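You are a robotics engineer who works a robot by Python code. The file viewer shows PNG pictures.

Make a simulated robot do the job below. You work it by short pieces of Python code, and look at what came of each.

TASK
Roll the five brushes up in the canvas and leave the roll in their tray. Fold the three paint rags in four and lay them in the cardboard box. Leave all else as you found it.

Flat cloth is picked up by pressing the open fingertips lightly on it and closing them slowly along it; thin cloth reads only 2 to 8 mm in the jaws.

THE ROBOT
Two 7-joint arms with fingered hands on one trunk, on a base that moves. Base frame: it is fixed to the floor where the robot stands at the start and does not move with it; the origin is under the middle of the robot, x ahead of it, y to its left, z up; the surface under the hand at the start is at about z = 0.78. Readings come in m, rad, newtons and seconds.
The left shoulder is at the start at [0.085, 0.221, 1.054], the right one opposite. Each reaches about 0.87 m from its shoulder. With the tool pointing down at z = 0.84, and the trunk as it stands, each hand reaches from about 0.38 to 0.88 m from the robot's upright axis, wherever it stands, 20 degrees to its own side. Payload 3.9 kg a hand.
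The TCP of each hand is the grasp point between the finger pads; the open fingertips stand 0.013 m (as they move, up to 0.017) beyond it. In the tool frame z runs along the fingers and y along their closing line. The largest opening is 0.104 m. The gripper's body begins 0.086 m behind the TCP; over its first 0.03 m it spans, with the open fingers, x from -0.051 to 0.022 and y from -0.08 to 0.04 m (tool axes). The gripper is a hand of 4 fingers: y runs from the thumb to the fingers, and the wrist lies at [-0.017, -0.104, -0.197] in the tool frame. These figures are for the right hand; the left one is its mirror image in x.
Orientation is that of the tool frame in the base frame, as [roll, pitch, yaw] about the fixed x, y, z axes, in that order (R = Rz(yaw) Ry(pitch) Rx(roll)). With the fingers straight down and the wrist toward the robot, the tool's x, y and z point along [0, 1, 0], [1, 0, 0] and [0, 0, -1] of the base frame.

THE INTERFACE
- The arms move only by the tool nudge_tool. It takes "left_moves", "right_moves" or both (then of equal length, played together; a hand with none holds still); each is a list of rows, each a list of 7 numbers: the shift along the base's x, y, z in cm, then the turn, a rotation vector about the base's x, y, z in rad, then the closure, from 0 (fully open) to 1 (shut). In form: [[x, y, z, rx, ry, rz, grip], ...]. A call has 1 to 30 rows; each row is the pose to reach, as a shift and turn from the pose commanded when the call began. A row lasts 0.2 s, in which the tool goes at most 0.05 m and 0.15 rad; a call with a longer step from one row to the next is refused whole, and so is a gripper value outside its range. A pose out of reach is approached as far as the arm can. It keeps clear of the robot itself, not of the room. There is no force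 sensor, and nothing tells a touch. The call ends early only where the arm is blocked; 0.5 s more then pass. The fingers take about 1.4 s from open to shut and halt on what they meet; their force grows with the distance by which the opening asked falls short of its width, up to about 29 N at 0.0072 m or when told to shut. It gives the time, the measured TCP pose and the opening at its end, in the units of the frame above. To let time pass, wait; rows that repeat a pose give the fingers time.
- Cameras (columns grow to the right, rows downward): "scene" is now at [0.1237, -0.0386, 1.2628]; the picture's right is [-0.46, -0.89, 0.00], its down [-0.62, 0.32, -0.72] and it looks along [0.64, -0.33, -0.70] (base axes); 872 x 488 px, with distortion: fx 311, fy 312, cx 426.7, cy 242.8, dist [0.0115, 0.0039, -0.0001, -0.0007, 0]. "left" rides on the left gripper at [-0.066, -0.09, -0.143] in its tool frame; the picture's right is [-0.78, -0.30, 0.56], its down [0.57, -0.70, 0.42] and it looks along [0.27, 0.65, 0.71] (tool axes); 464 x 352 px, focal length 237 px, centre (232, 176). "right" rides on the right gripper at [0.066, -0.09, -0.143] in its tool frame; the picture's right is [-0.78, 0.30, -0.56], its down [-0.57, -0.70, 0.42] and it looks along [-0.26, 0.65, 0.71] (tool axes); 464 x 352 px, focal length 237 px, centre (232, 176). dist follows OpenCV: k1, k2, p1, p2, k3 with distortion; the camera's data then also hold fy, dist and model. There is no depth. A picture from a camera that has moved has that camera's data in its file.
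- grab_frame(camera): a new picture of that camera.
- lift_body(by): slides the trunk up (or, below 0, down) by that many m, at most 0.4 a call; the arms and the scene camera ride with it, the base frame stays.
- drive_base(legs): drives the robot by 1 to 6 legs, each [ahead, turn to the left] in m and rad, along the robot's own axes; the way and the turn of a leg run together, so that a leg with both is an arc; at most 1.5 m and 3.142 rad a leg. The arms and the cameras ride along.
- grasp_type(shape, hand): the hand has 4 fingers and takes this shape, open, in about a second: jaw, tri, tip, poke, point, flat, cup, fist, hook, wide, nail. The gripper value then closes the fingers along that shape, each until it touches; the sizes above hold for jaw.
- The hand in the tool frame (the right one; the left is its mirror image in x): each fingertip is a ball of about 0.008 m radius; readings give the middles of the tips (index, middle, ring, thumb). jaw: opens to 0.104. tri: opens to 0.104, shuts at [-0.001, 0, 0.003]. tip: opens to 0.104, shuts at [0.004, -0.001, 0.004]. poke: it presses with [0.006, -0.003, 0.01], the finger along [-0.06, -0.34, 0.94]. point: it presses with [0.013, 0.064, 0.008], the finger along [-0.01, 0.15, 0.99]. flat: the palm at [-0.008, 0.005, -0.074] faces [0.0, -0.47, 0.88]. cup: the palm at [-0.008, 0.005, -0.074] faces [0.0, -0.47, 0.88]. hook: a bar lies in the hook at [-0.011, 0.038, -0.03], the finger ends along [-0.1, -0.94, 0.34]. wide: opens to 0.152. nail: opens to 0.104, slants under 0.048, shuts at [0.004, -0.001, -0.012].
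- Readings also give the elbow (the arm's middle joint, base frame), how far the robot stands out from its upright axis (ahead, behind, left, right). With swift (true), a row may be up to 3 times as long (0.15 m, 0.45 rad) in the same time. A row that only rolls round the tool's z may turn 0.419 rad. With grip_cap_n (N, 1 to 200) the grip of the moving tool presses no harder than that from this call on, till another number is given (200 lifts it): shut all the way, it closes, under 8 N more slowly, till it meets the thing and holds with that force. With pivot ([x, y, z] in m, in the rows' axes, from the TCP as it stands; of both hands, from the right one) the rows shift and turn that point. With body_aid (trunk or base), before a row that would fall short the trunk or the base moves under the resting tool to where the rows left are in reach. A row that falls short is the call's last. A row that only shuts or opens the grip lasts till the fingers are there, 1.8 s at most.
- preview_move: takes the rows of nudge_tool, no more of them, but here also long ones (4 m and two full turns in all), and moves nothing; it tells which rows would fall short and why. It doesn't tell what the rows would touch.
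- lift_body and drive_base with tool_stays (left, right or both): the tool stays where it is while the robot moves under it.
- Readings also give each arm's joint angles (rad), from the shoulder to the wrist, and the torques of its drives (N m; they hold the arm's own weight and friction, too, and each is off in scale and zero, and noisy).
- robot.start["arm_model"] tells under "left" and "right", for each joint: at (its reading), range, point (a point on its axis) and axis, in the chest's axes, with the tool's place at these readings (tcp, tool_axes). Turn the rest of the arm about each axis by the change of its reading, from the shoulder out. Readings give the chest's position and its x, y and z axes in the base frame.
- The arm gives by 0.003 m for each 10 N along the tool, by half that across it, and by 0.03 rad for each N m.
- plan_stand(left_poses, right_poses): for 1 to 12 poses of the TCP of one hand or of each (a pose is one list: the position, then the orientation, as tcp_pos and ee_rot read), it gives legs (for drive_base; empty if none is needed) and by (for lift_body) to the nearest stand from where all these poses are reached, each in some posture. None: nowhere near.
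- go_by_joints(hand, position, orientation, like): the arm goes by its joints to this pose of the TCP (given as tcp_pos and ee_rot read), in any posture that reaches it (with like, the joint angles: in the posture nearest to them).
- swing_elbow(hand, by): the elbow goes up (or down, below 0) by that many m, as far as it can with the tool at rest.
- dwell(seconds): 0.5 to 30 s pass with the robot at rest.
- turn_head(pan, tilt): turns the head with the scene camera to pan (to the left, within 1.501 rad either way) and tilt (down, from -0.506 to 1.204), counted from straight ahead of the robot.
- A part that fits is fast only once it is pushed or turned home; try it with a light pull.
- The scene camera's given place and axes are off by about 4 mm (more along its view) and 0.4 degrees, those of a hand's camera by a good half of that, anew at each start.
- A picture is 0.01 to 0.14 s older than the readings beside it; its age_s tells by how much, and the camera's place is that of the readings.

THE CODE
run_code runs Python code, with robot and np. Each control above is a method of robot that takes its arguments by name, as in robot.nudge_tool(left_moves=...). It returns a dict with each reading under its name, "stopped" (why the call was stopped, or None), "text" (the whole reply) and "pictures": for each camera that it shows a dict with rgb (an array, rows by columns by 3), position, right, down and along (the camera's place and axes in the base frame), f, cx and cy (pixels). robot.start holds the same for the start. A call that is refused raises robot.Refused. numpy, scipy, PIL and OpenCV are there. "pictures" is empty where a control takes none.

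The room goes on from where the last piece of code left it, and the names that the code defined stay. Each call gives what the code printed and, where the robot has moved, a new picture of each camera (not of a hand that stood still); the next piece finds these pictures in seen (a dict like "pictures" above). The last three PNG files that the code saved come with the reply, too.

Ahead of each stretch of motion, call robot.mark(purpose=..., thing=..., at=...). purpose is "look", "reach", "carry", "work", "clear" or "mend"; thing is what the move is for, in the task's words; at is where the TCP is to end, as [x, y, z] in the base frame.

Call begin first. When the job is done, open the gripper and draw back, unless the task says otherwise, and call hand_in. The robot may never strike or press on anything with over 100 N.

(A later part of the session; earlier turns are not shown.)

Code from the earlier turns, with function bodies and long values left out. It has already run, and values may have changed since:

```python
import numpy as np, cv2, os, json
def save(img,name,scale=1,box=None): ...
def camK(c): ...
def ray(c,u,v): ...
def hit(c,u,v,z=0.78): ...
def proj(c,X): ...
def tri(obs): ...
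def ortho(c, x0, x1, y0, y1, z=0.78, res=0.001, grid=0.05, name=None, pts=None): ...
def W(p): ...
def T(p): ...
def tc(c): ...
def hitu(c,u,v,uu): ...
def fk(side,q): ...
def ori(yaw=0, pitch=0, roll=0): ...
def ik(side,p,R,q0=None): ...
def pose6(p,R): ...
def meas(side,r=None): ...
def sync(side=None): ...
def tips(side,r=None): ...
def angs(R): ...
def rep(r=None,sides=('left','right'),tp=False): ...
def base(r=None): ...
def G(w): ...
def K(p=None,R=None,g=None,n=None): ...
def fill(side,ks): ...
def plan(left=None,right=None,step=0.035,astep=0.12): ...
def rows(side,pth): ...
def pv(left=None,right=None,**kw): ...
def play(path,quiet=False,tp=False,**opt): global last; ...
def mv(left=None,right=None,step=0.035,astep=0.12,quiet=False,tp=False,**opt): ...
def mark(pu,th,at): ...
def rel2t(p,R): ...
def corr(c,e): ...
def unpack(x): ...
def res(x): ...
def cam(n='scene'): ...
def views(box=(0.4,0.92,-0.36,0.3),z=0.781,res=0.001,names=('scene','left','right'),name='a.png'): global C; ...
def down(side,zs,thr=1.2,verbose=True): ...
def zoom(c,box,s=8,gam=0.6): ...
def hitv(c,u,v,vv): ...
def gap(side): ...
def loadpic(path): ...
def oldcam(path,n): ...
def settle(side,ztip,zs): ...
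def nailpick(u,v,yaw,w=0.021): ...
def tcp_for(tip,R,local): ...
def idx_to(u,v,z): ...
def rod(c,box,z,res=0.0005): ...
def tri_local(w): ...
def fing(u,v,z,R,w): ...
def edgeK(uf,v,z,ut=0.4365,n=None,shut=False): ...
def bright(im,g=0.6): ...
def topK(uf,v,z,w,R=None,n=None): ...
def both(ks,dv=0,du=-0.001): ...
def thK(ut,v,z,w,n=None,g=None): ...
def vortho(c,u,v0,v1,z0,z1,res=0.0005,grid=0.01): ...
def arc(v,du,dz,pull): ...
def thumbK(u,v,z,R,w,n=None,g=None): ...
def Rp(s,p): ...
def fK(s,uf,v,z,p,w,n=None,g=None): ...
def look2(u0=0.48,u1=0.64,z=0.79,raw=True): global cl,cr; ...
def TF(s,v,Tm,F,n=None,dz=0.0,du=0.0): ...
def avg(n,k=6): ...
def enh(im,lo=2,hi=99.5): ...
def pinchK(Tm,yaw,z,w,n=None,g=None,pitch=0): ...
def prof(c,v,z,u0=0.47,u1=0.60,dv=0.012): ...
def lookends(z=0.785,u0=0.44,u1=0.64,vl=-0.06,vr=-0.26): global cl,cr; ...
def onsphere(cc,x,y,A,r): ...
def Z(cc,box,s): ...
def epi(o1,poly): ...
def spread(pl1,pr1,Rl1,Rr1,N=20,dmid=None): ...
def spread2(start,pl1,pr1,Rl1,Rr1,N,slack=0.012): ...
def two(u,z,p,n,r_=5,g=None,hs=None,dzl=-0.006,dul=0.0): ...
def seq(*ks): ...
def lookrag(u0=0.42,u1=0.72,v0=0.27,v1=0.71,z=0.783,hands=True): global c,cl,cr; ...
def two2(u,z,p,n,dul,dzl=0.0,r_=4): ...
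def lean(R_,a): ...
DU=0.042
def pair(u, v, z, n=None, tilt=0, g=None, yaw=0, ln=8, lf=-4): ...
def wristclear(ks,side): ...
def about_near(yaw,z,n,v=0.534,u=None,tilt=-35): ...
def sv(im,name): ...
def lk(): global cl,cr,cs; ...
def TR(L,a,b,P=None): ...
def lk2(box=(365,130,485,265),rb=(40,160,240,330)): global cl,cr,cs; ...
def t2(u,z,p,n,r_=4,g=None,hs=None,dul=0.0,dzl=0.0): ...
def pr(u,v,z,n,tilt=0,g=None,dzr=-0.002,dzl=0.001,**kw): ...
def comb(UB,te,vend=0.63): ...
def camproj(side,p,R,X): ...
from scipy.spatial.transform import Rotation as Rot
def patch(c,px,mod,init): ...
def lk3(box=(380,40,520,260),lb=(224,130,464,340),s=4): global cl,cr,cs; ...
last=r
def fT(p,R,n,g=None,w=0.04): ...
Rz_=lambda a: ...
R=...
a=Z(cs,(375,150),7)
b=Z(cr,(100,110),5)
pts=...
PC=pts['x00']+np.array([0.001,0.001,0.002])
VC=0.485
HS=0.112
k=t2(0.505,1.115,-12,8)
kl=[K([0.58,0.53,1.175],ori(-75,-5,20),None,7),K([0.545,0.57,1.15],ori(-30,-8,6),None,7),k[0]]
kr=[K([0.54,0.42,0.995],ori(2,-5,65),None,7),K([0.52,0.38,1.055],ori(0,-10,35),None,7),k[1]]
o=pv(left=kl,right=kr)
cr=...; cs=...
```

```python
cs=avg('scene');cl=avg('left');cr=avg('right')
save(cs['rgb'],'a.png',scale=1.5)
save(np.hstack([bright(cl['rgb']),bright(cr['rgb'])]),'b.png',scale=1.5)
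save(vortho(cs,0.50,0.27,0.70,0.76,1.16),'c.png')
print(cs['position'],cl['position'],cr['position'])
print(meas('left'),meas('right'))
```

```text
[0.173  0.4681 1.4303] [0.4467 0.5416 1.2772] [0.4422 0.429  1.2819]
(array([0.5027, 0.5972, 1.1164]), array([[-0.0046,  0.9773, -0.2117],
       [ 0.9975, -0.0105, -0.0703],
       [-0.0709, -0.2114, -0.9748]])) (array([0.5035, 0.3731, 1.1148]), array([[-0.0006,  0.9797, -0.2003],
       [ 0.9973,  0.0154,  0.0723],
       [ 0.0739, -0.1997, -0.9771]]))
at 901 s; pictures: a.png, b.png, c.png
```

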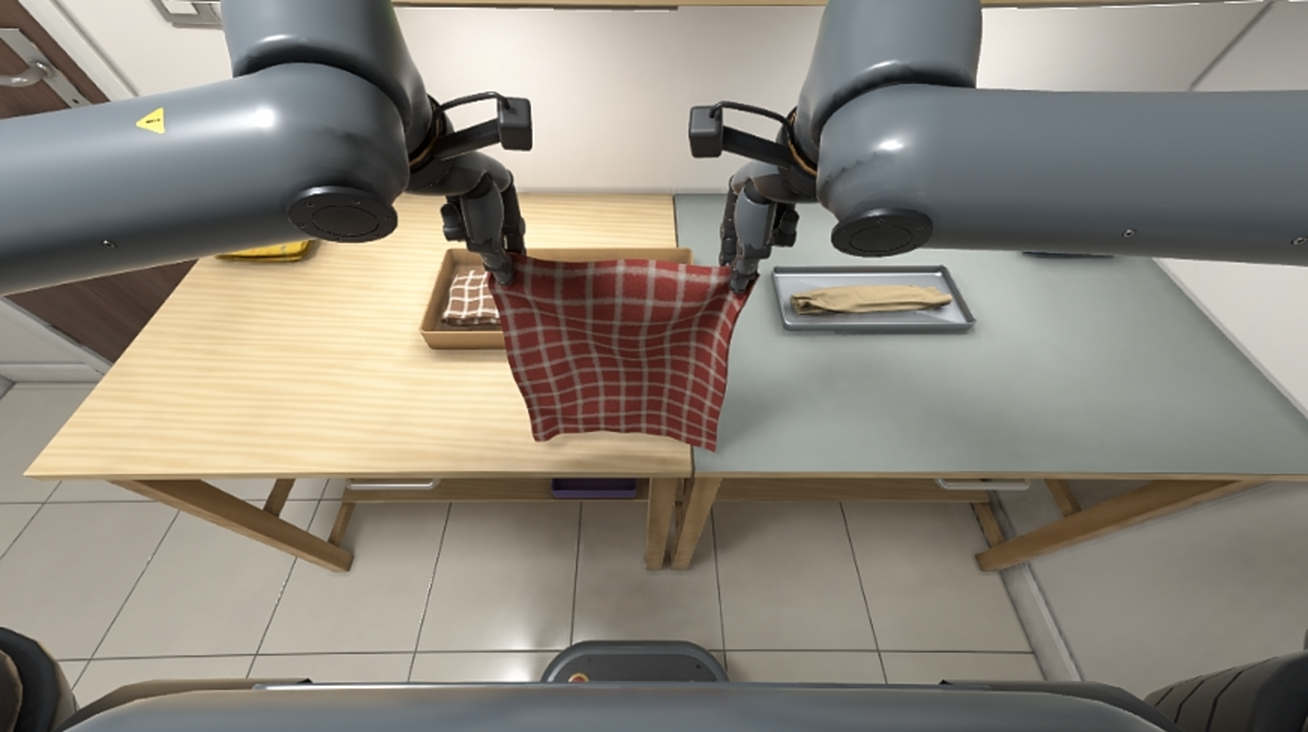

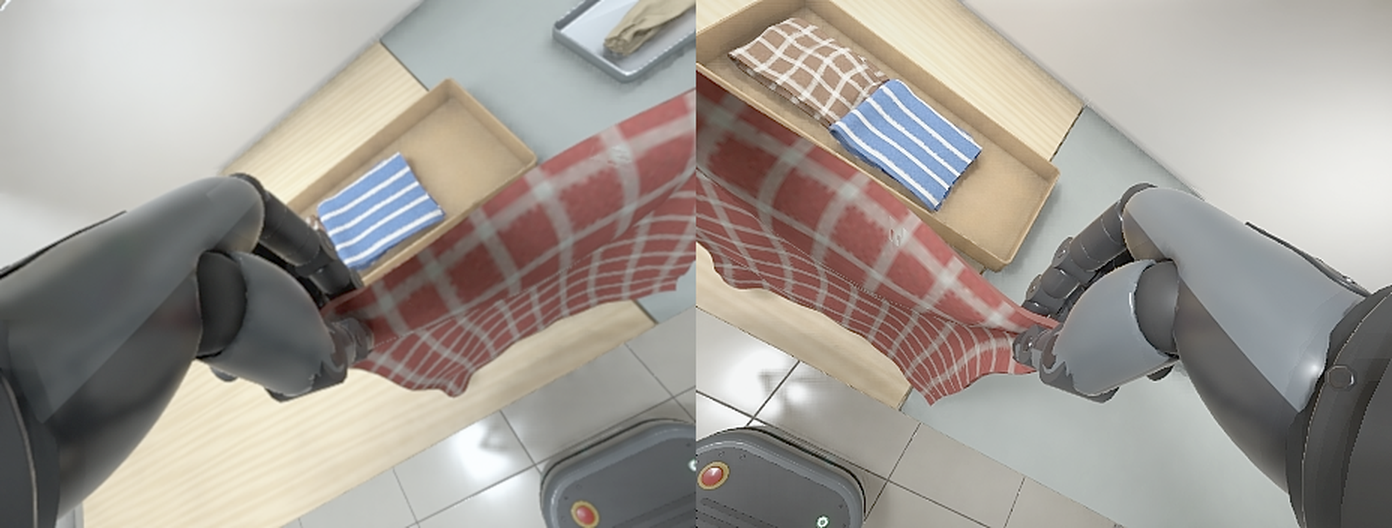

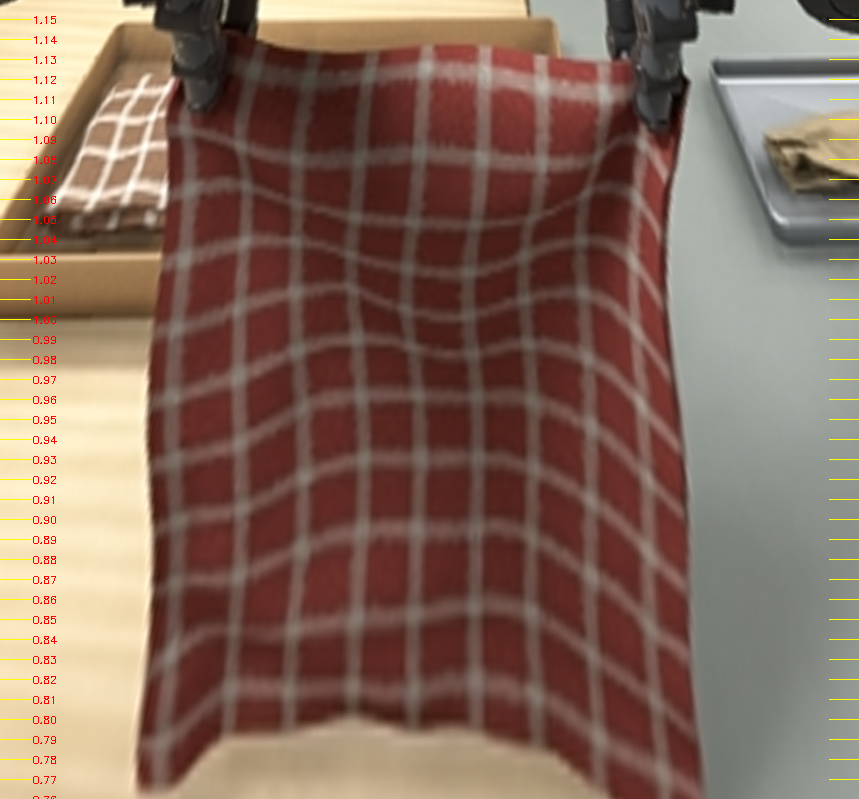

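```python
bs=(340,260,500,320); bl=(220,210,350,290); br=(110,210,240,290)
save(zoom(cs,bs,8),'a.png'); save(zoom(cl,bl,8),'b.png'); save(zoom(cr,br,8),'c.png')
print(tri([(cs,537/1.5,441/1.5),(cl,455/1.5,396/1.5)]))
print(tri([(cs,715/1.5,450/1.5),(cr,(930-696)/1.5,404/1.5)]))
```

```text
(array([0.4777, 0.6163, 0.809 ]), [0.00048332555299160547, 0.0004833255529915103])
(array([0.467 , 0.3576, 0.8046]), [0.00041187339405642144, 0.00041187339405644854])
at 901 s; pictures: a.png, b.png, c.png
```

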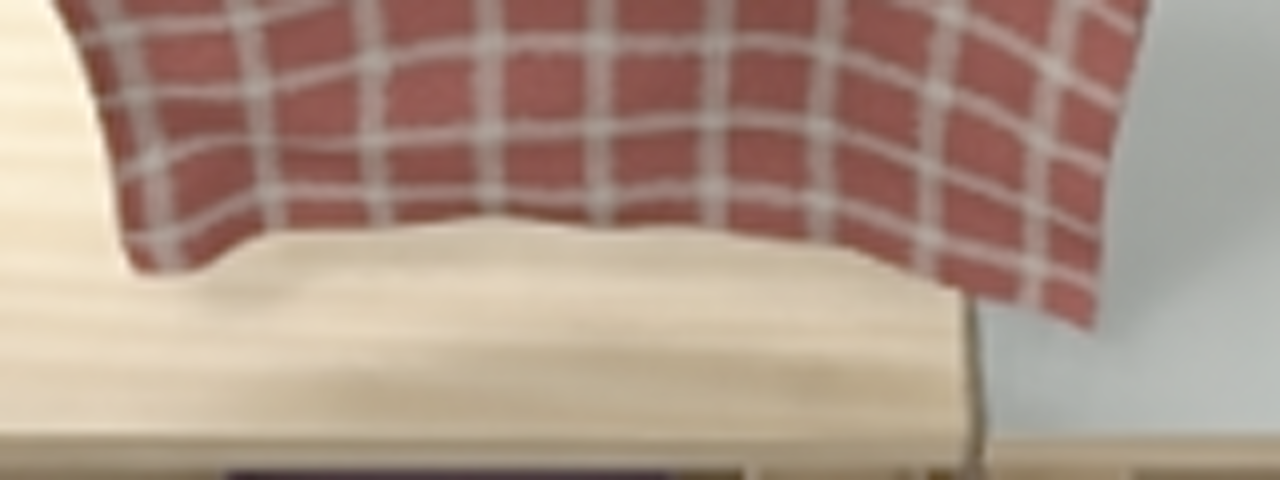

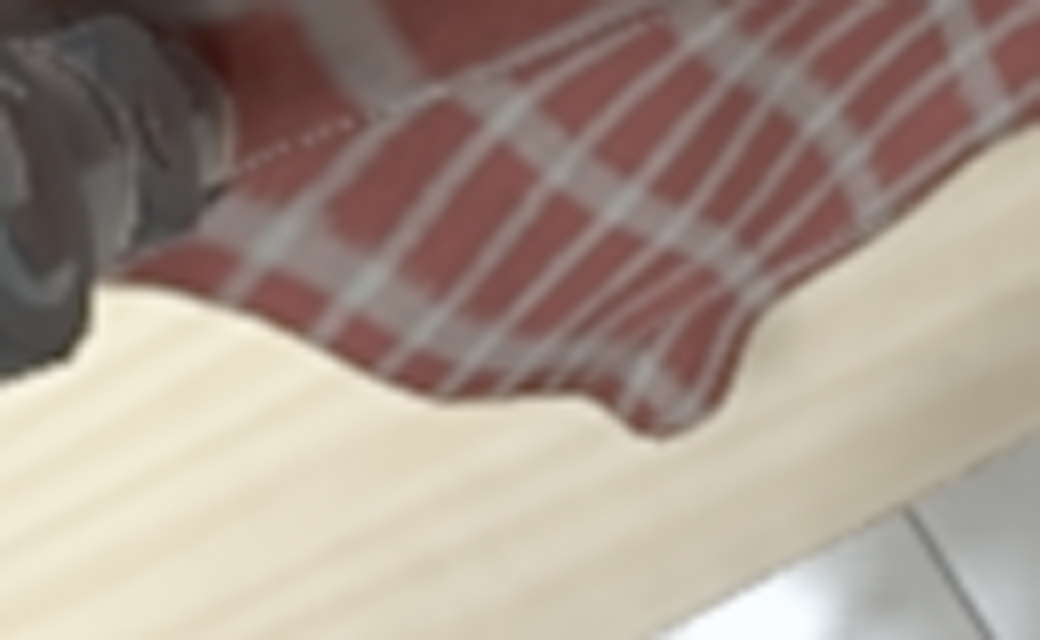

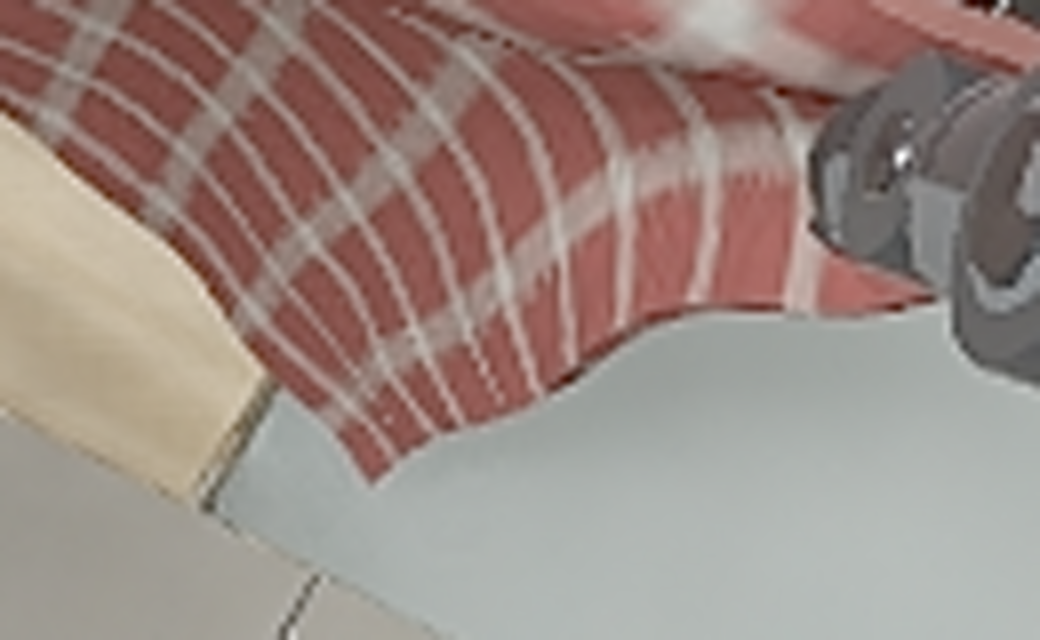

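```python
L,R_=seq(t2(0.480,1.112,-18,3),t2(0.484,1.091,-22,3),t2(0.53,1.057,-22,3),t2(0.583,1.018,-20,3),t2(0.628,0.982,-15,3),t2(0.648,0.953,-10,3))
o=pv(L,R_); print(wristclear(L,'left').min(),wristclear(R_,'right').min())
if 'every row' in o['text']:
    mark('work','red paint rag: first fold',[0.648,VC,0.953])
    mv(L,R_)
    cs=avg('scene');cl=avg('left');cr=avg('right')
    save(ortho(cs,0.42,0.74,0.27,0.71,z=0.783,res=0.0005,grid=0.02),'a.png')
    save(np.hstack([bright(cl['rgb']),bright(cr['rgb'])]),'b.png',scale=1.5)
```

```text
every row is in reach
left fingertips at the last pose, as now bent (base frame): [[0.77, 0.429, 0.949], [0.77, 0.448, 0.951], [0.776, 0.471, 1.017], [0.76, 0.439, 0.955]]
right fingertips at the last pose, as now bent (base frame): [[0.723, 0.226, 0.949], [0.714, 0.209, 0.948], [0.712, 0.185, 1.015], [0.707, 0.223, 0.952]]
0.262 0.262
left tcp [0.6458 0.5967 0.9556] err mm [-2.2 -0.3  2.6] ypr [ -0.1 -10.1  -3.9] w 0.0025 elbow [0.34 0.89 1.18]
right tcp [0.6468 0.3754 0.9531] err mm [-1.2  2.4  0.1] ypr [ 0.2 -9.8  4.1] w 0.0002 elbow [0.36 0.07 1.23]
at 908 s; pictures: scene, right, left, a.png, b.png
```

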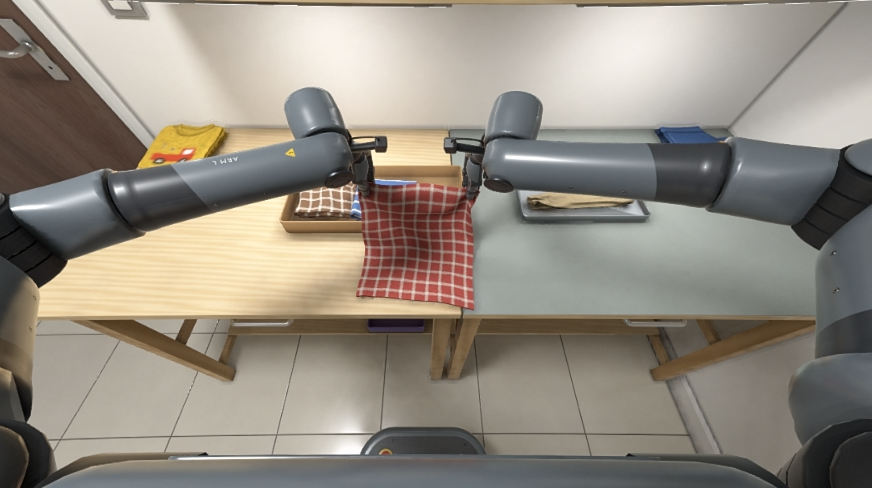

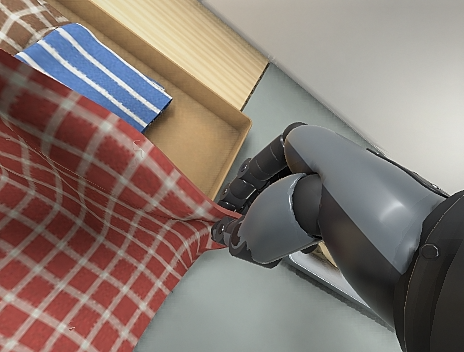

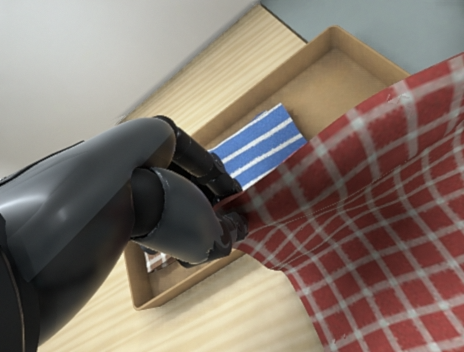

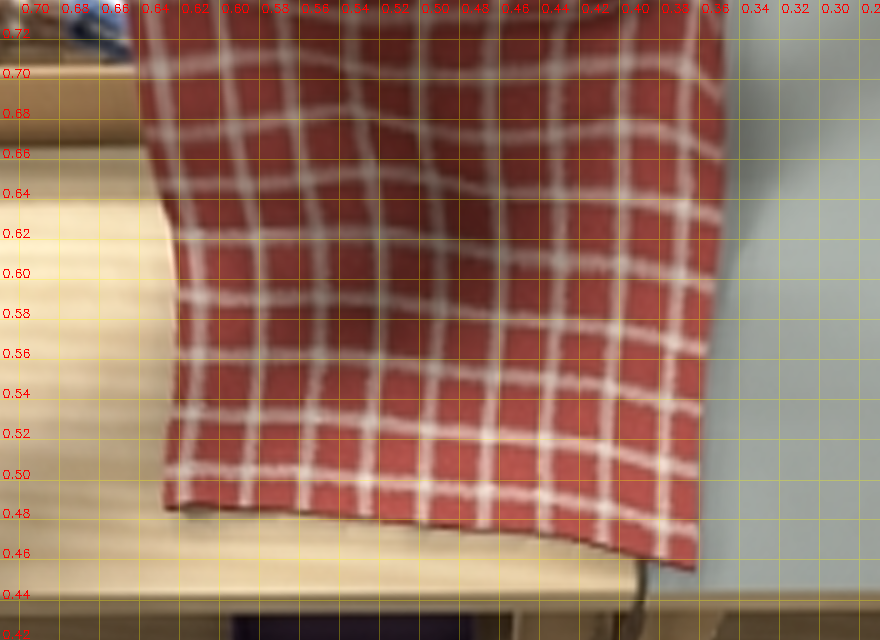

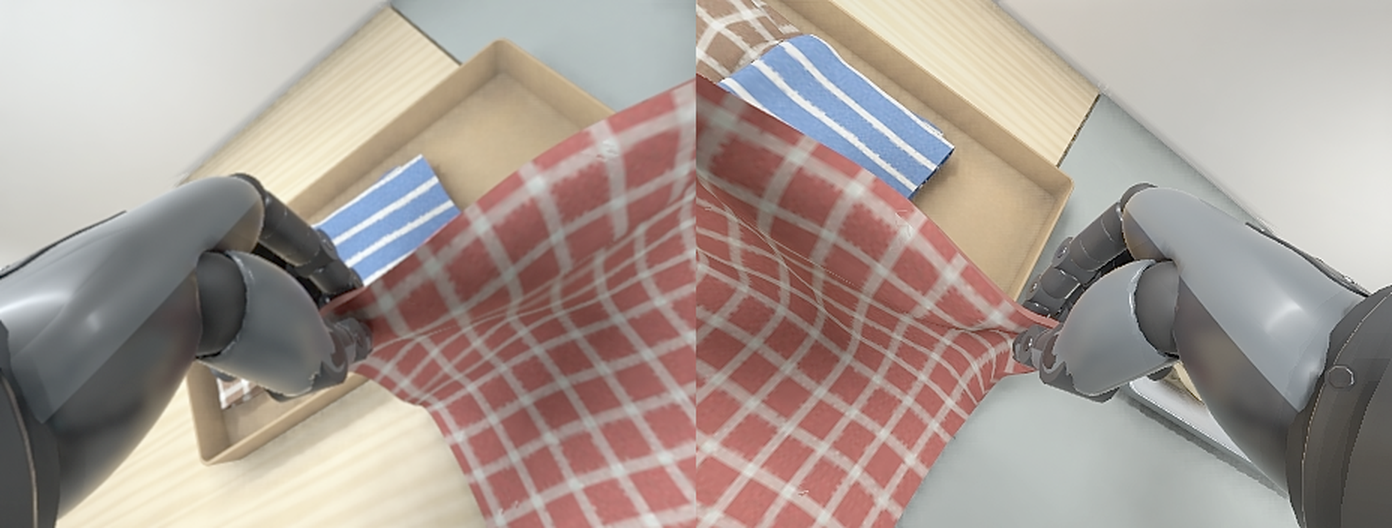

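```python
k1=t2(0.638,0.931,-2,2,dul=0.008)
VC=0.488; k2=t2(0.585,0.916,10,3,dul=0.018)
VC=0.491; k3=t2(0.533,0.879,24,3,dul=0.025)
VC=0.493; k4=t2(0.492,0.832,35,3,dul=0.028); k5=t2(0.475,0.802,38,3,dul=0.028)
L,R_=seq(k1,k2,k3,k4,k5)
o=pv(L,R_)
if 'every row' in o['text']:
    mark('work','red paint rag: first fold',[0.489,VC,0.802])
    mv(L,R_)
    cs=avg('scene');cl=avg('left');cr=avg('right')
    save(ortho(cs,0.42,0.74,0.27,0.71,z=0.787,res=0.0005,grid=0.02),'a.png')
    save(np.hstack([bright(cl['rgb']),bright(cr['rgb'])]),'b.png',scale=1.5)
```

```text
every row is in reach
left fingertips at the last pose, as now bent (base frame): [[0.632, 0.469, 0.808], [0.631, 0.488, 0.805], [0.587, 0.521, 0.849], [0.621, 0.479, 0.802]]
right fingertips at the last pose, as now bent (base frame): [[0.556, 0.271, 0.805], [0.549, 0.255, 0.8], [0.497, 0.243, 0.847], [0.543, 0.269, 0.796]]
left tcp [0.5015 0.6058 0.8047] err mm [-1.5  0.8  2.7] ypr [ 0.1 38.  -3.9] w 0.0025 elbow [0.2  0.92 1.06]
right tcp [0.4743 0.3823 0.8027] err mm [-0.7  1.3  0.7] ypr [ 0.1 38.2  4.1] w 0.0002 elbow [0.28 0.06 1.06]
at 912 s; pictures: scene, right, left, a.png, b.png
```

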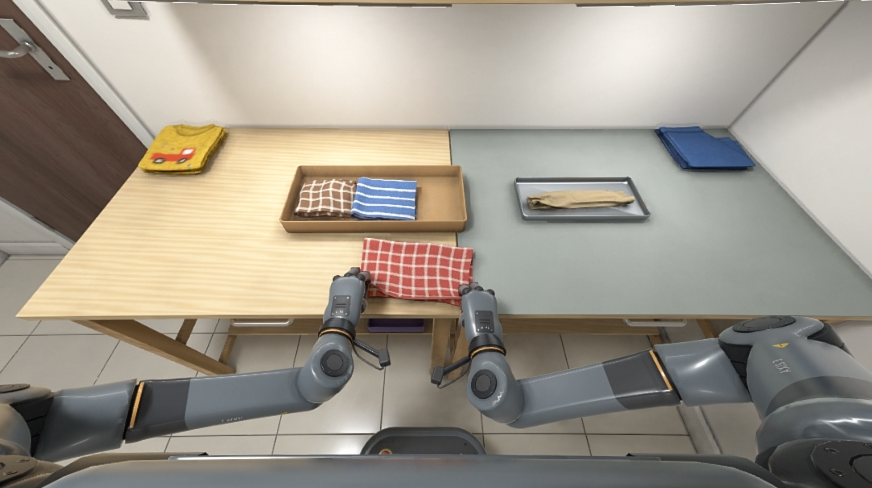

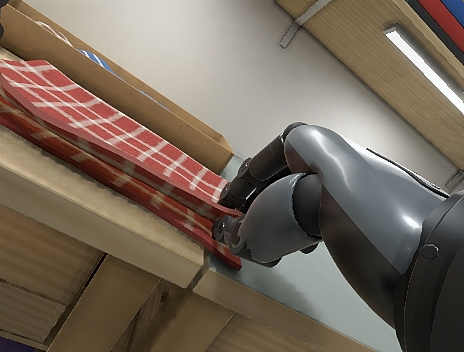

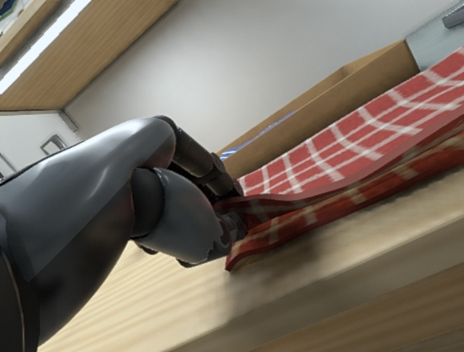

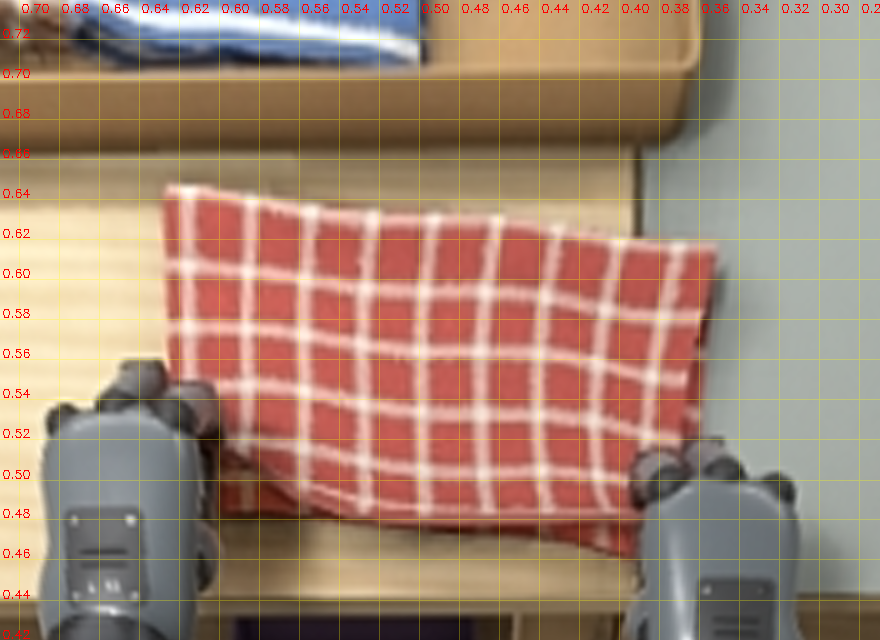

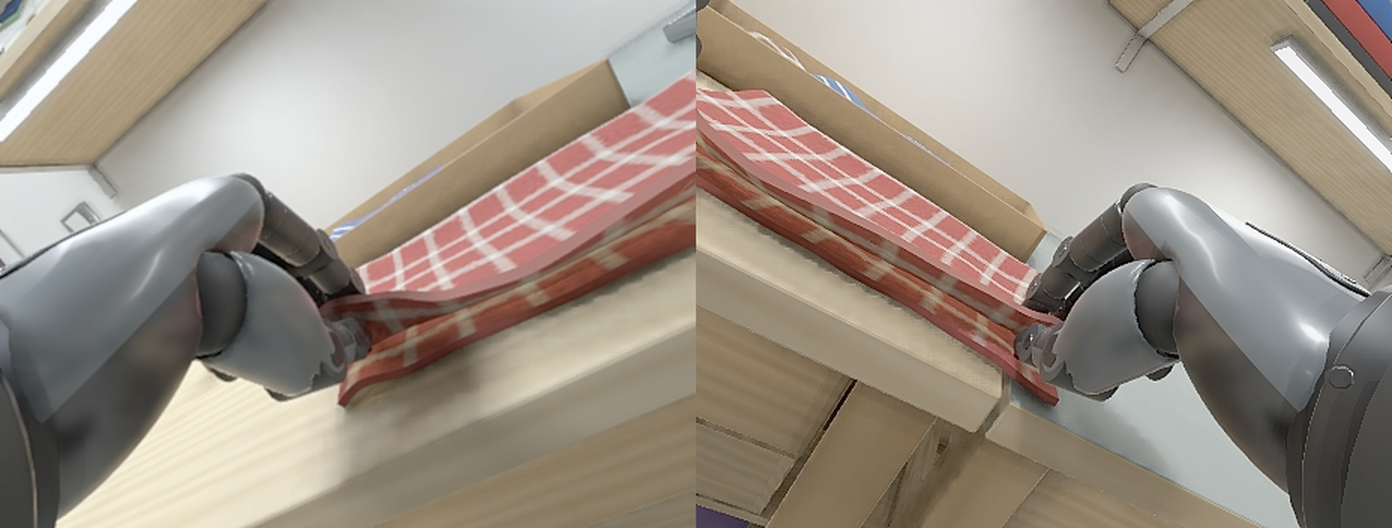

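```python
d=0.028
L,R_=seq(t2(0.477,0.8095,38,2,g=G(0.022),dul=d),t2(0.457,0.813,38,2,hs=HS+0.012,dul=d),t2(0.437,0.82,36,2,hs=HS+0.026,dul=d),t2(0.44,0.87,22,3,hs=HS+0.035,g=G(0.04),dul=d))
o=pv(L,R_)
if 'every row' in o['text']:
    mark('clear','red paint rag',[0.454,VC,0.87])
    mv(L,R_)
    cs=avg('scene');cl=avg('left');cr=avg('right')
    save(ortho(cs,0.42,0.74,0.27,0.71,z=0.79,res=0.0005,grid=0.02),'a.png')
    save(np.hstack([bright(cl['rgb']),bright(cr['rgb'])]),'b.png',scale=1.5)
print(DU)
```

```text
every row is in reach
left fingertips at the last pose, as now bent (base frame): [[0.606, 0.51, 0.872], [0.605, 0.53, 0.871], [0.575, 0.56, 0.928], [0.594, 0.521, 0.871]]
right fingertips at the last pose, as now bent (base frame): [[0.516, 0.246, 0.87], [0.506, 0.229, 0.866], [0.469, 0.213, 0.925], [0.501, 0.243, 0.866]]
left tcp [0.4665 0.6394 0.8716] err mm [-1.5 -0.6  1.6] ypr [-0.1 22.3 -4.1] w 0.038 elbow [0.18 0.97 1.14]
right tcp [0.4389 0.3455 0.87  ] err mm [-1.1 -0.5  0. ] ypr [-0.1 22.3  4.3] w 0.0377 elbow [0.26 0.   1.15]
0.042
at 915 s; pictures: scene, right, left, a.png, b.png
```

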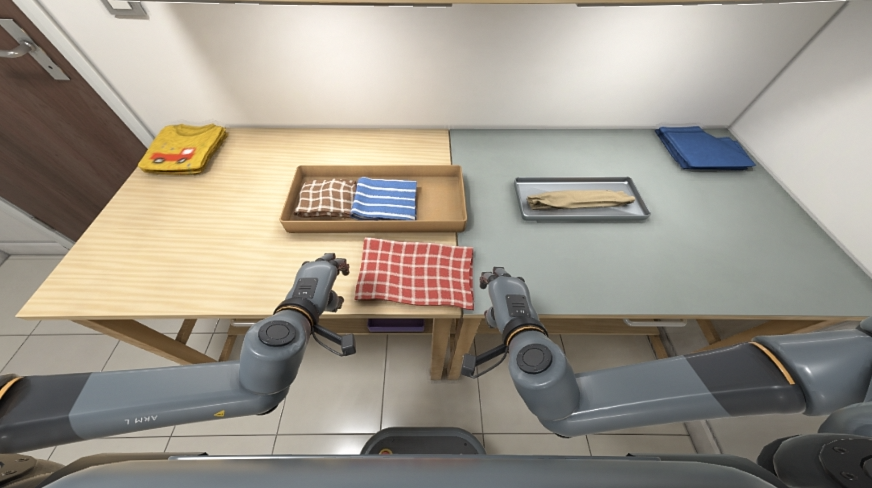

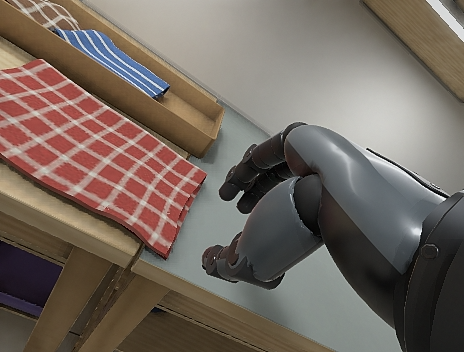

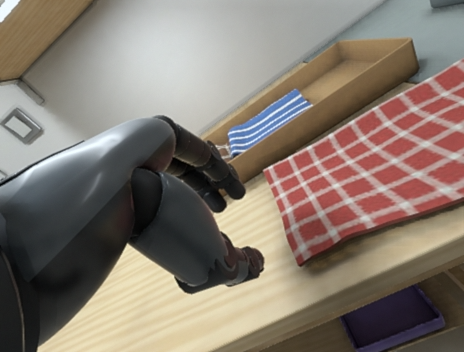

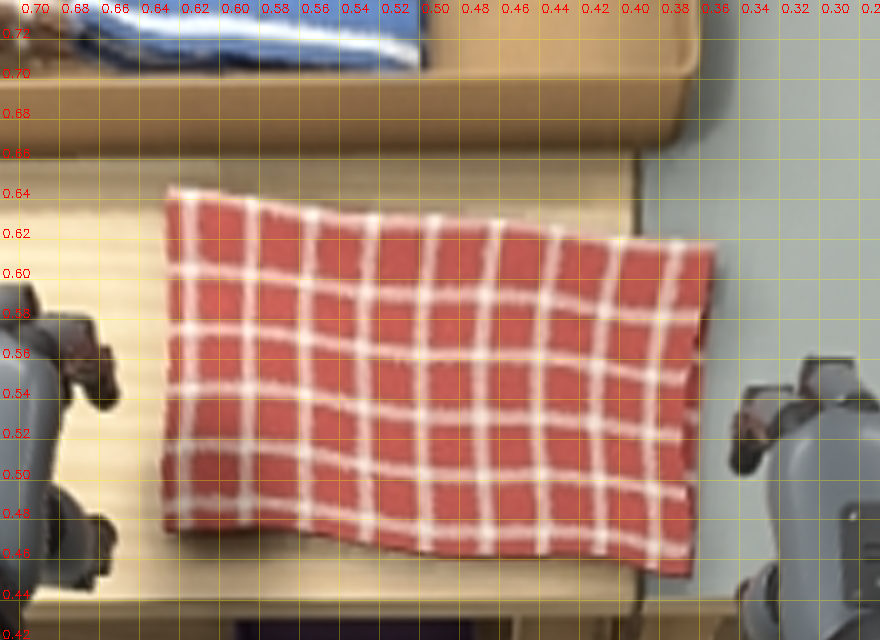

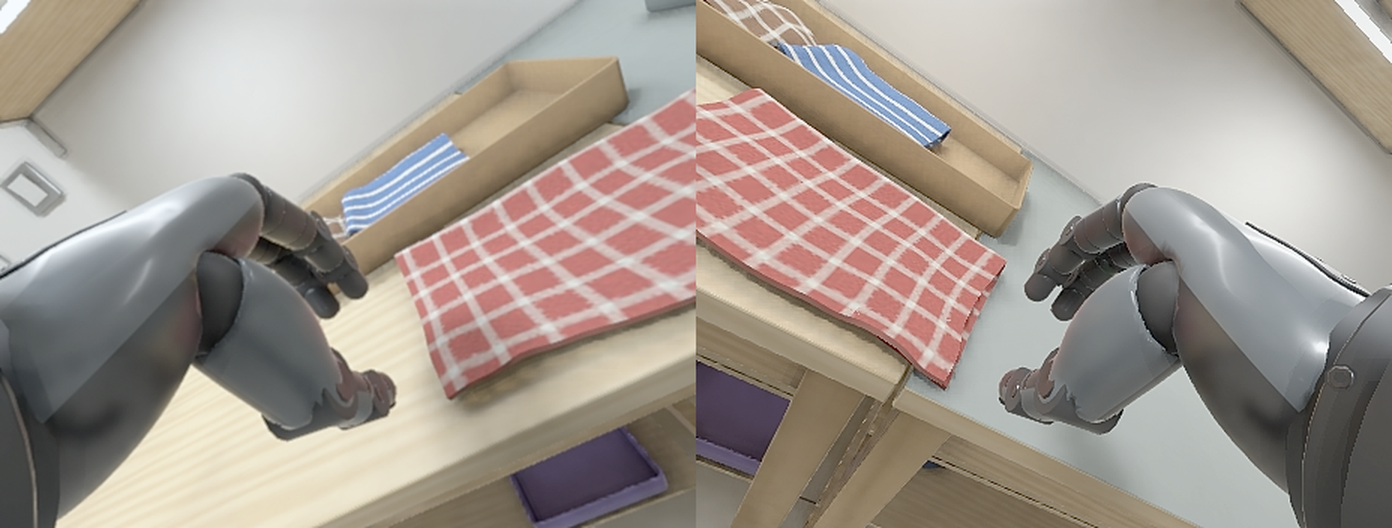

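```python
DU=0.045; UC=0.552; VM=0.493
g=G(0.046)
a,b=pair(UC,VM,0.865,3,g=g,yaw=-1.5)
a['p']=a['p']+[0,0.035,0]; b['p']=b['p']+[0,-0.035,0]
e=pair(UC,VM,0.84,3,g=g,yaw=-1.5)
L=[K([0.55,0.62,0.885],ori(-45,8),g,7),a,e[0]]
R_=[K([0.47,0.37,0.885],ori(45,12),g,7),b,e[1]]
L[1]['n']=7;R_[1]['n']=7
o=pv(L,R_)
if 'every row' in o['text']:
    mark('reach','red paint rag: middle line for the second fold',[UC,VM,0.7935])
    mv(L,R_)
    cs=avg('scene');cl=avg('left');cr=avg('right')
    pts=[p for s in('left','right') for p in tips(s)]
    im=ortho(cl,0.42,0.70,0.33,0.66,z=0.79,res=0.0005,grid=0.02,pts=pts);im2=ortho(cr,0.42,0.70,0.33,0.66,z=0.79,res=0.0005,grid=0.02,pts=pts)
    save(np.hstack([im,im2]),'a.png')
    print(tips('left'),tips('right'))
```

```text
every row is in reach
left fingertips at the last pose, as now bent (base frame): [[0.673, 0.324, 0.838], [0.691, 0.318, 0.837], [0.724, 0.345, 0.893], [0.697, 0.375, 0.838]]
right fingertips at the last pose, as now bent (base frame): [[0.603, 0.399, 0.835], [0.622, 0.393, 0.838], [0.622, 0.356, 0.898], [0.596, 0.342, 0.837]]
left tcp [0.596  0.4903 0.8414] err mm [-1.  -1.5  1.4] ypr [-93.8   0.1  -4. ] w 0.044 elbow [0.42 0.75 1.26]
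right tcp [0.5079 0.4954 0.8393] err mm [ 0.8  1.2 -0.7] ypr [86.   0.7 -7.7] w 0.0447 elbow [0.41 0.14 1.27]
[[0.5839 0.4602 0.8391]
 [0.6054 0.4598 0.8367]
 [0.6304 0.4958 0.8931]
 [0.5977 0.5221 0.8389]] [[0.5006 0.5261 0.8348]
 [0.5216 0.5248 0.837 ]
 [0.5298 0.4862 0.8971]
 [0.5059 0.4649 0.8359]]
at 919 s; pictures: scene, right, left, a.png
```

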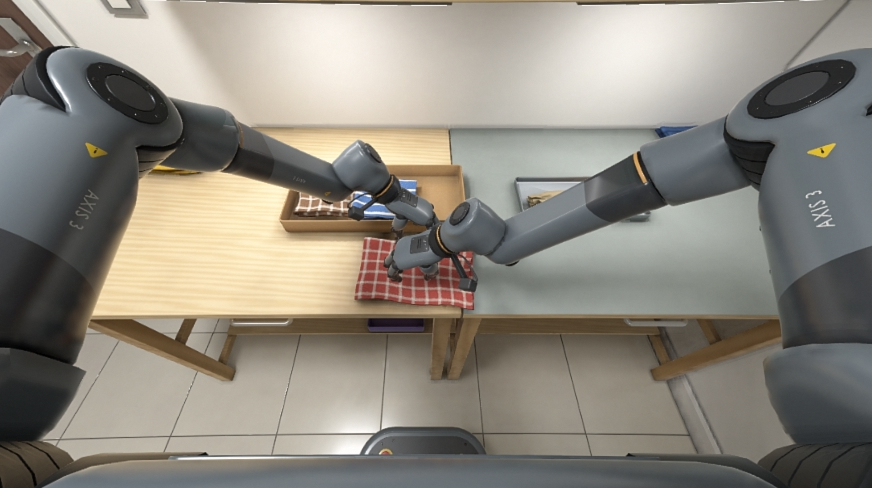

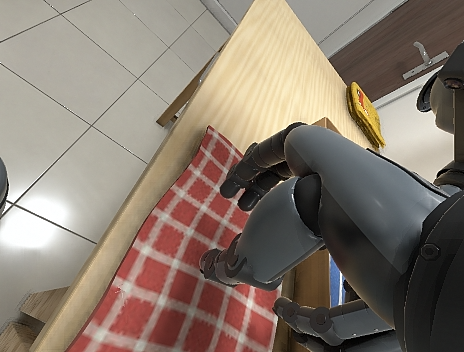

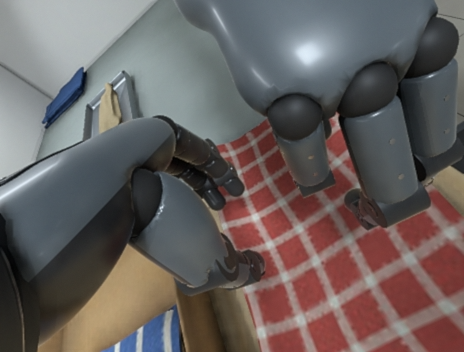

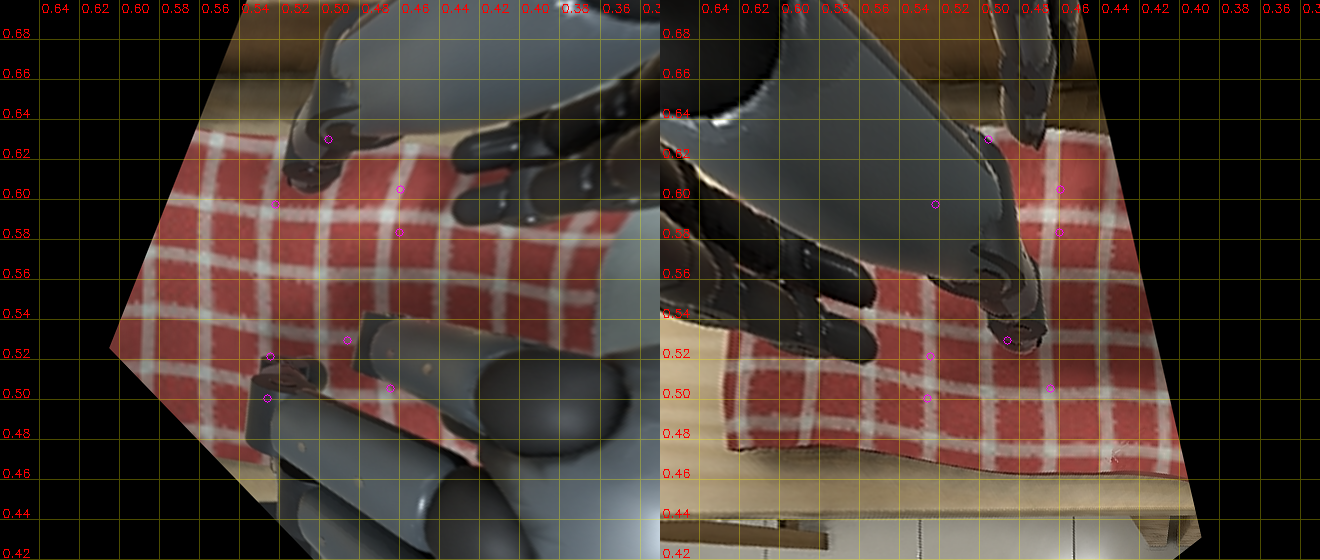

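```python
y=-1.2
L,R_=seq(pr(UC,VM,0.805,3,yaw=y),pr(UC,VM,0.7935,2,yaw=y),pr(UC,VM,0.7935,11,g=1.0,yaw=y),pr(UC,VM,0.7935,2,yaw=y))
o=pv(L,R_)
if 'every row' in o['text']:
    mv(L,R_,tp=True)
    wl,wr=[v for k,v in last.items() if 'open' in k or 'width' in k][:2]
    print(wl,wr)
    if wl>0.004 and wr>0.004:
        mark('work','red paint rag: second fold',[UC,VM,0.86])
        mv(*seq(pr(UC,VM,0.82,3,yaw=y),pr(UC,VM,0.86,3,yaw=y)))
    cs=avg('scene');cl=avg('left');cr=avg('right')
    save(zoom(cs,(330,210,500,330),6,0.8),'a.png')
    save(np.hstack([bright(cl['rgb']),bright(cr['rgb'])]),'b.png',scale=1.5)
```

```text
every row is in reach
left fingertips at the last pose, as now bent (base frame): [[0.671, 0.321, 0.793], [0.691, 0.316, 0.791], [0.724, 0.345, 0.848], [0.698, 0.378, 0.793]]
right fingertips at the last pose, as now bent (base frame): [[0.603, 0.401, 0.786], [0.622, 0.395, 0.789], [0.622, 0.356, 0.849], [0.595, 0.34, 0.788]]
left tcp [0.5927 0.4901 0.7992] err mm [-4.2 -2.   4.7] ypr [-93.9   0.4  -4. ] w 0.0063 elbow [0.42 0.75 1.22]
   tips [[0.5841, 0.4787, 0.7957], [0.6031, 0.479, 0.7951], [0.6279, 0.4934, 0.8606], [0.5922, 0.4979, 0.7973]] 
   q [1.489, 0.553, -2.293, 1.185, 0.117, 0.644, 1.225] tau [15.32, 5.26, 5.2, -2.66, 0.43, -0.1, 0.19]
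right tcp [0.5067 0.4976 0.7983] err mm [-0.3  3.7  6.8] ypr [86.3  1.2 -7.8] w 0.0055 elbow [0.41 0.14 1.23]
   tips [[0.5006, 0.5091, 0.7935], [0.5185, 0.507, 0.7971], [0.5275, 0.4909, 0.8664], [0.5064, 0.4883, 0.7972]] 
   q [1.431, 0.733, -2.149, 1.737, -0.101, -0.03, 1.288] tau [10.63, 3.93, 1.06, 0.21, -0.22, 0.01, -0.38]
0.0063 0.0055
left tcp [0.5944 0.4916 0.8611] err mm [-2.6 -0.5  0.1] ypr [-93.8   0.1  -4. ] w 0.0059 elbow [0.42 0.77 1.27]
right tcp [0.506  0.4928 0.8596] err mm [-1.  -1.2  1.6] ypr [86.3  0.7 -7.6] w 0.0037 elbow [0.41 0.14 1.29]
at 925 s; pictures: scene, right, left, a.png, b.png
```

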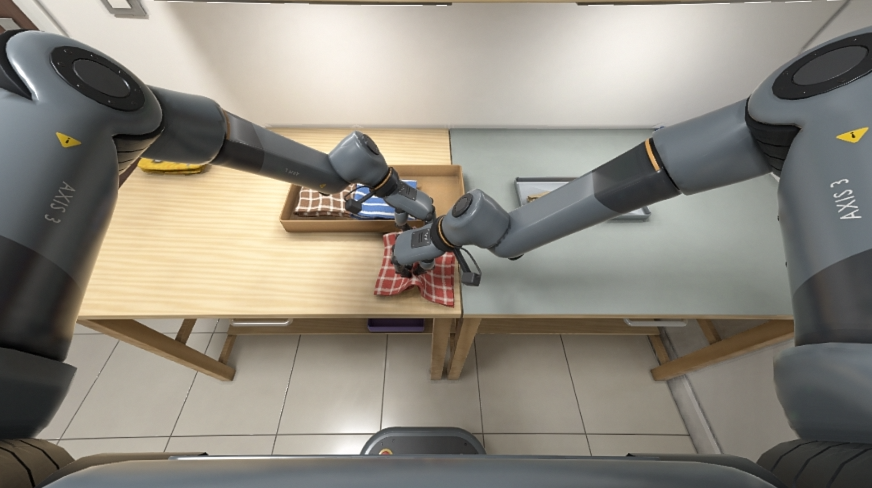

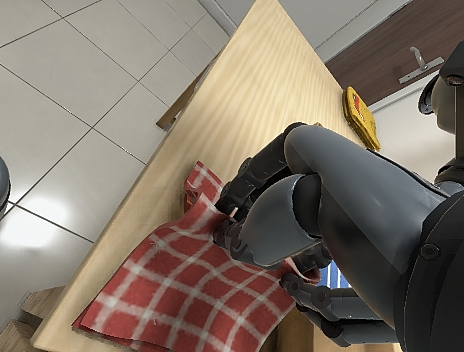

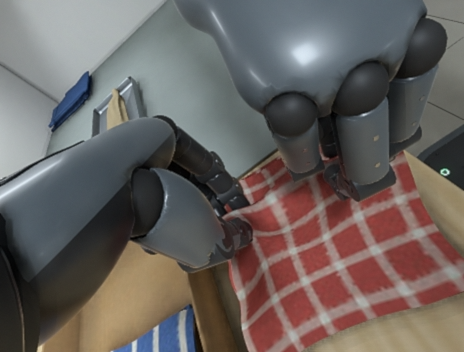

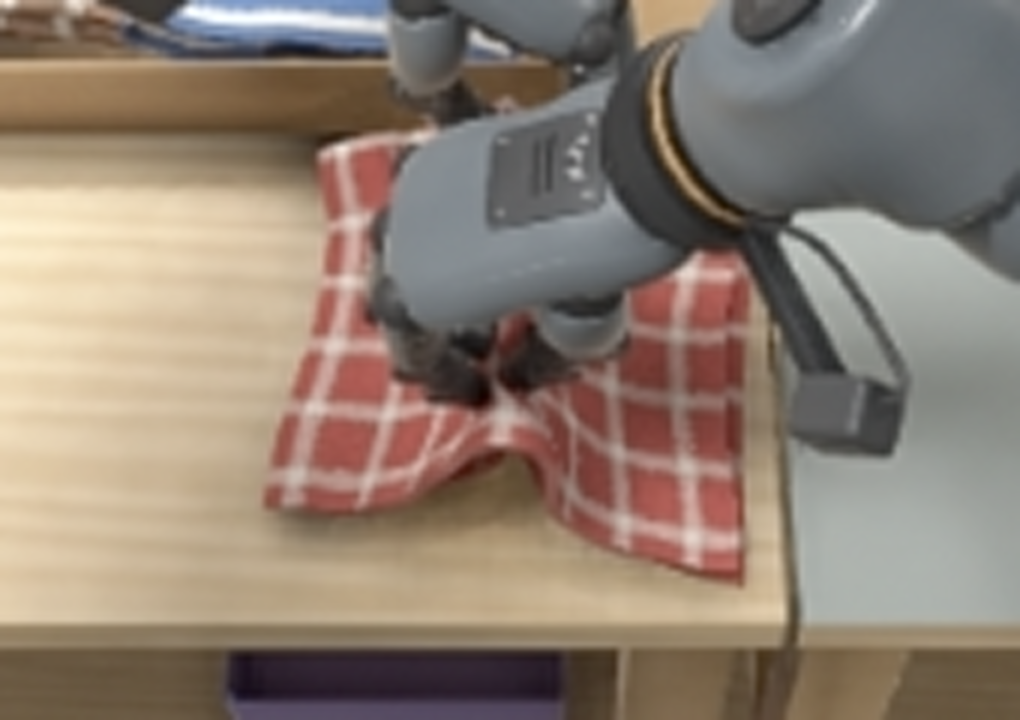

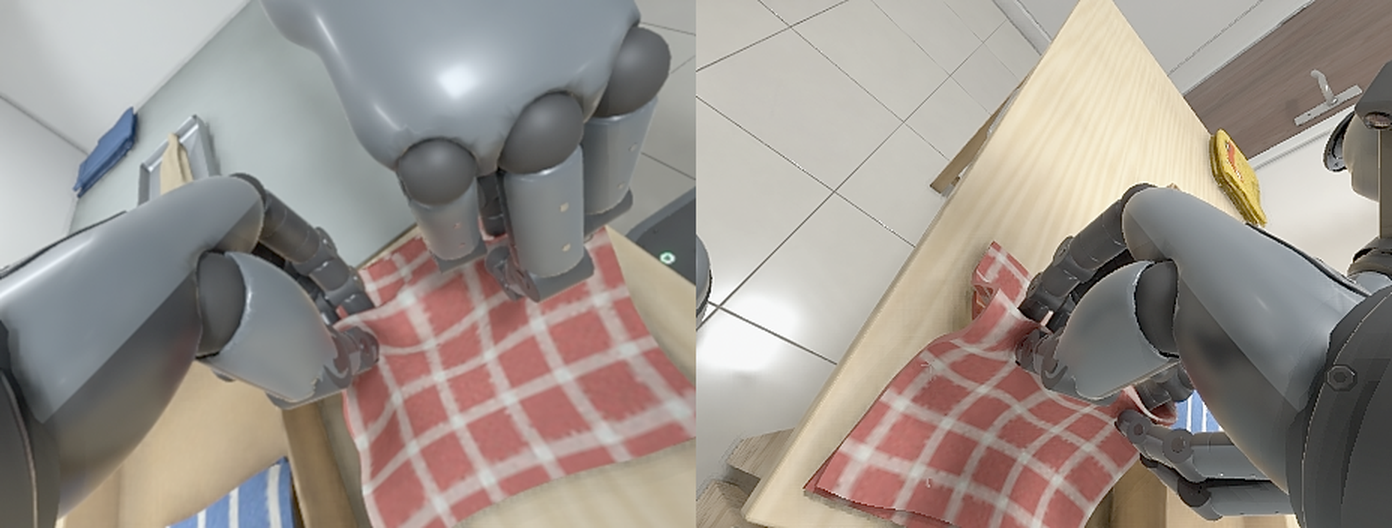

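```python
L,R_=seq(pr(UC,VM,0.92,3,tilt=-3,yaw=-1),pr(0.575,0.46,0.965,4,tilt=-10),pr(0.61,0.36,0.978,5,tilt=-24),pr(0.632,0.295,0.978,5,tilt=-30))
o=pv(L,R_); print(wristclear(L,'left').min(),wristclear(R_,'right').min())
if 'every row' in o['text']:
    mark('carry','red paint rag to the cardboard box',[0.775,0.52,0.832])
    mv(L,R_)
    cs=avg('scene');cl=avg('left');cr=avg('right')
    save(zoom(cs,(420,150,590,290),6,0.8),'a.png')
    save(np.hstack([bright(cl['rgb']),bright(cr['rgb'])]),'b.png',scale=1.5)
print({k:v for k,v in last.items() if 'chest' in k}); print(base())
```

```text
every row is in reach
left fingertips at the last pose, as now bent (base frame): [[0.713, 0.128, 0.983], [0.732, 0.125, 0.983], [0.765, 0.164, 1.032], [0.724, 0.144, 0.975]]
right fingertips at the last pose, as now bent (base frame): [[0.632, 0.166, 0.967], [0.65, 0.163, 0.969], [0.664, 0.181, 1.037], [0.636, 0.15, 0.978]]
0.178 0.269
left tcp [0.6753 0.2944 0.9801] err mm [-1.7 -0.6  1.1] ypr [-94.1  30.2  -2.2] w 0.0054 elbow [0.42 0.65 1.2 ]
right tcp [0.5866 0.2953 0.9753] err mm [-0.4  0.3 -0.7] ypr [ 91.6 -29.7  -8.2] w 0.0028 elbow [0.36 0.13 1.4 ]
{'chest position': [0.1529, 0.4485, 1.2297], 'chest axes': [[0.9759, -0.2181, -0.0001], [0.2181, 0.9759, -0.0004], [0.0002, 0.0004, 1.0]]}
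[0.0476 0.4704 0.0044]
at 930 s; pictures: scene, right, left, a.png, b.png
```

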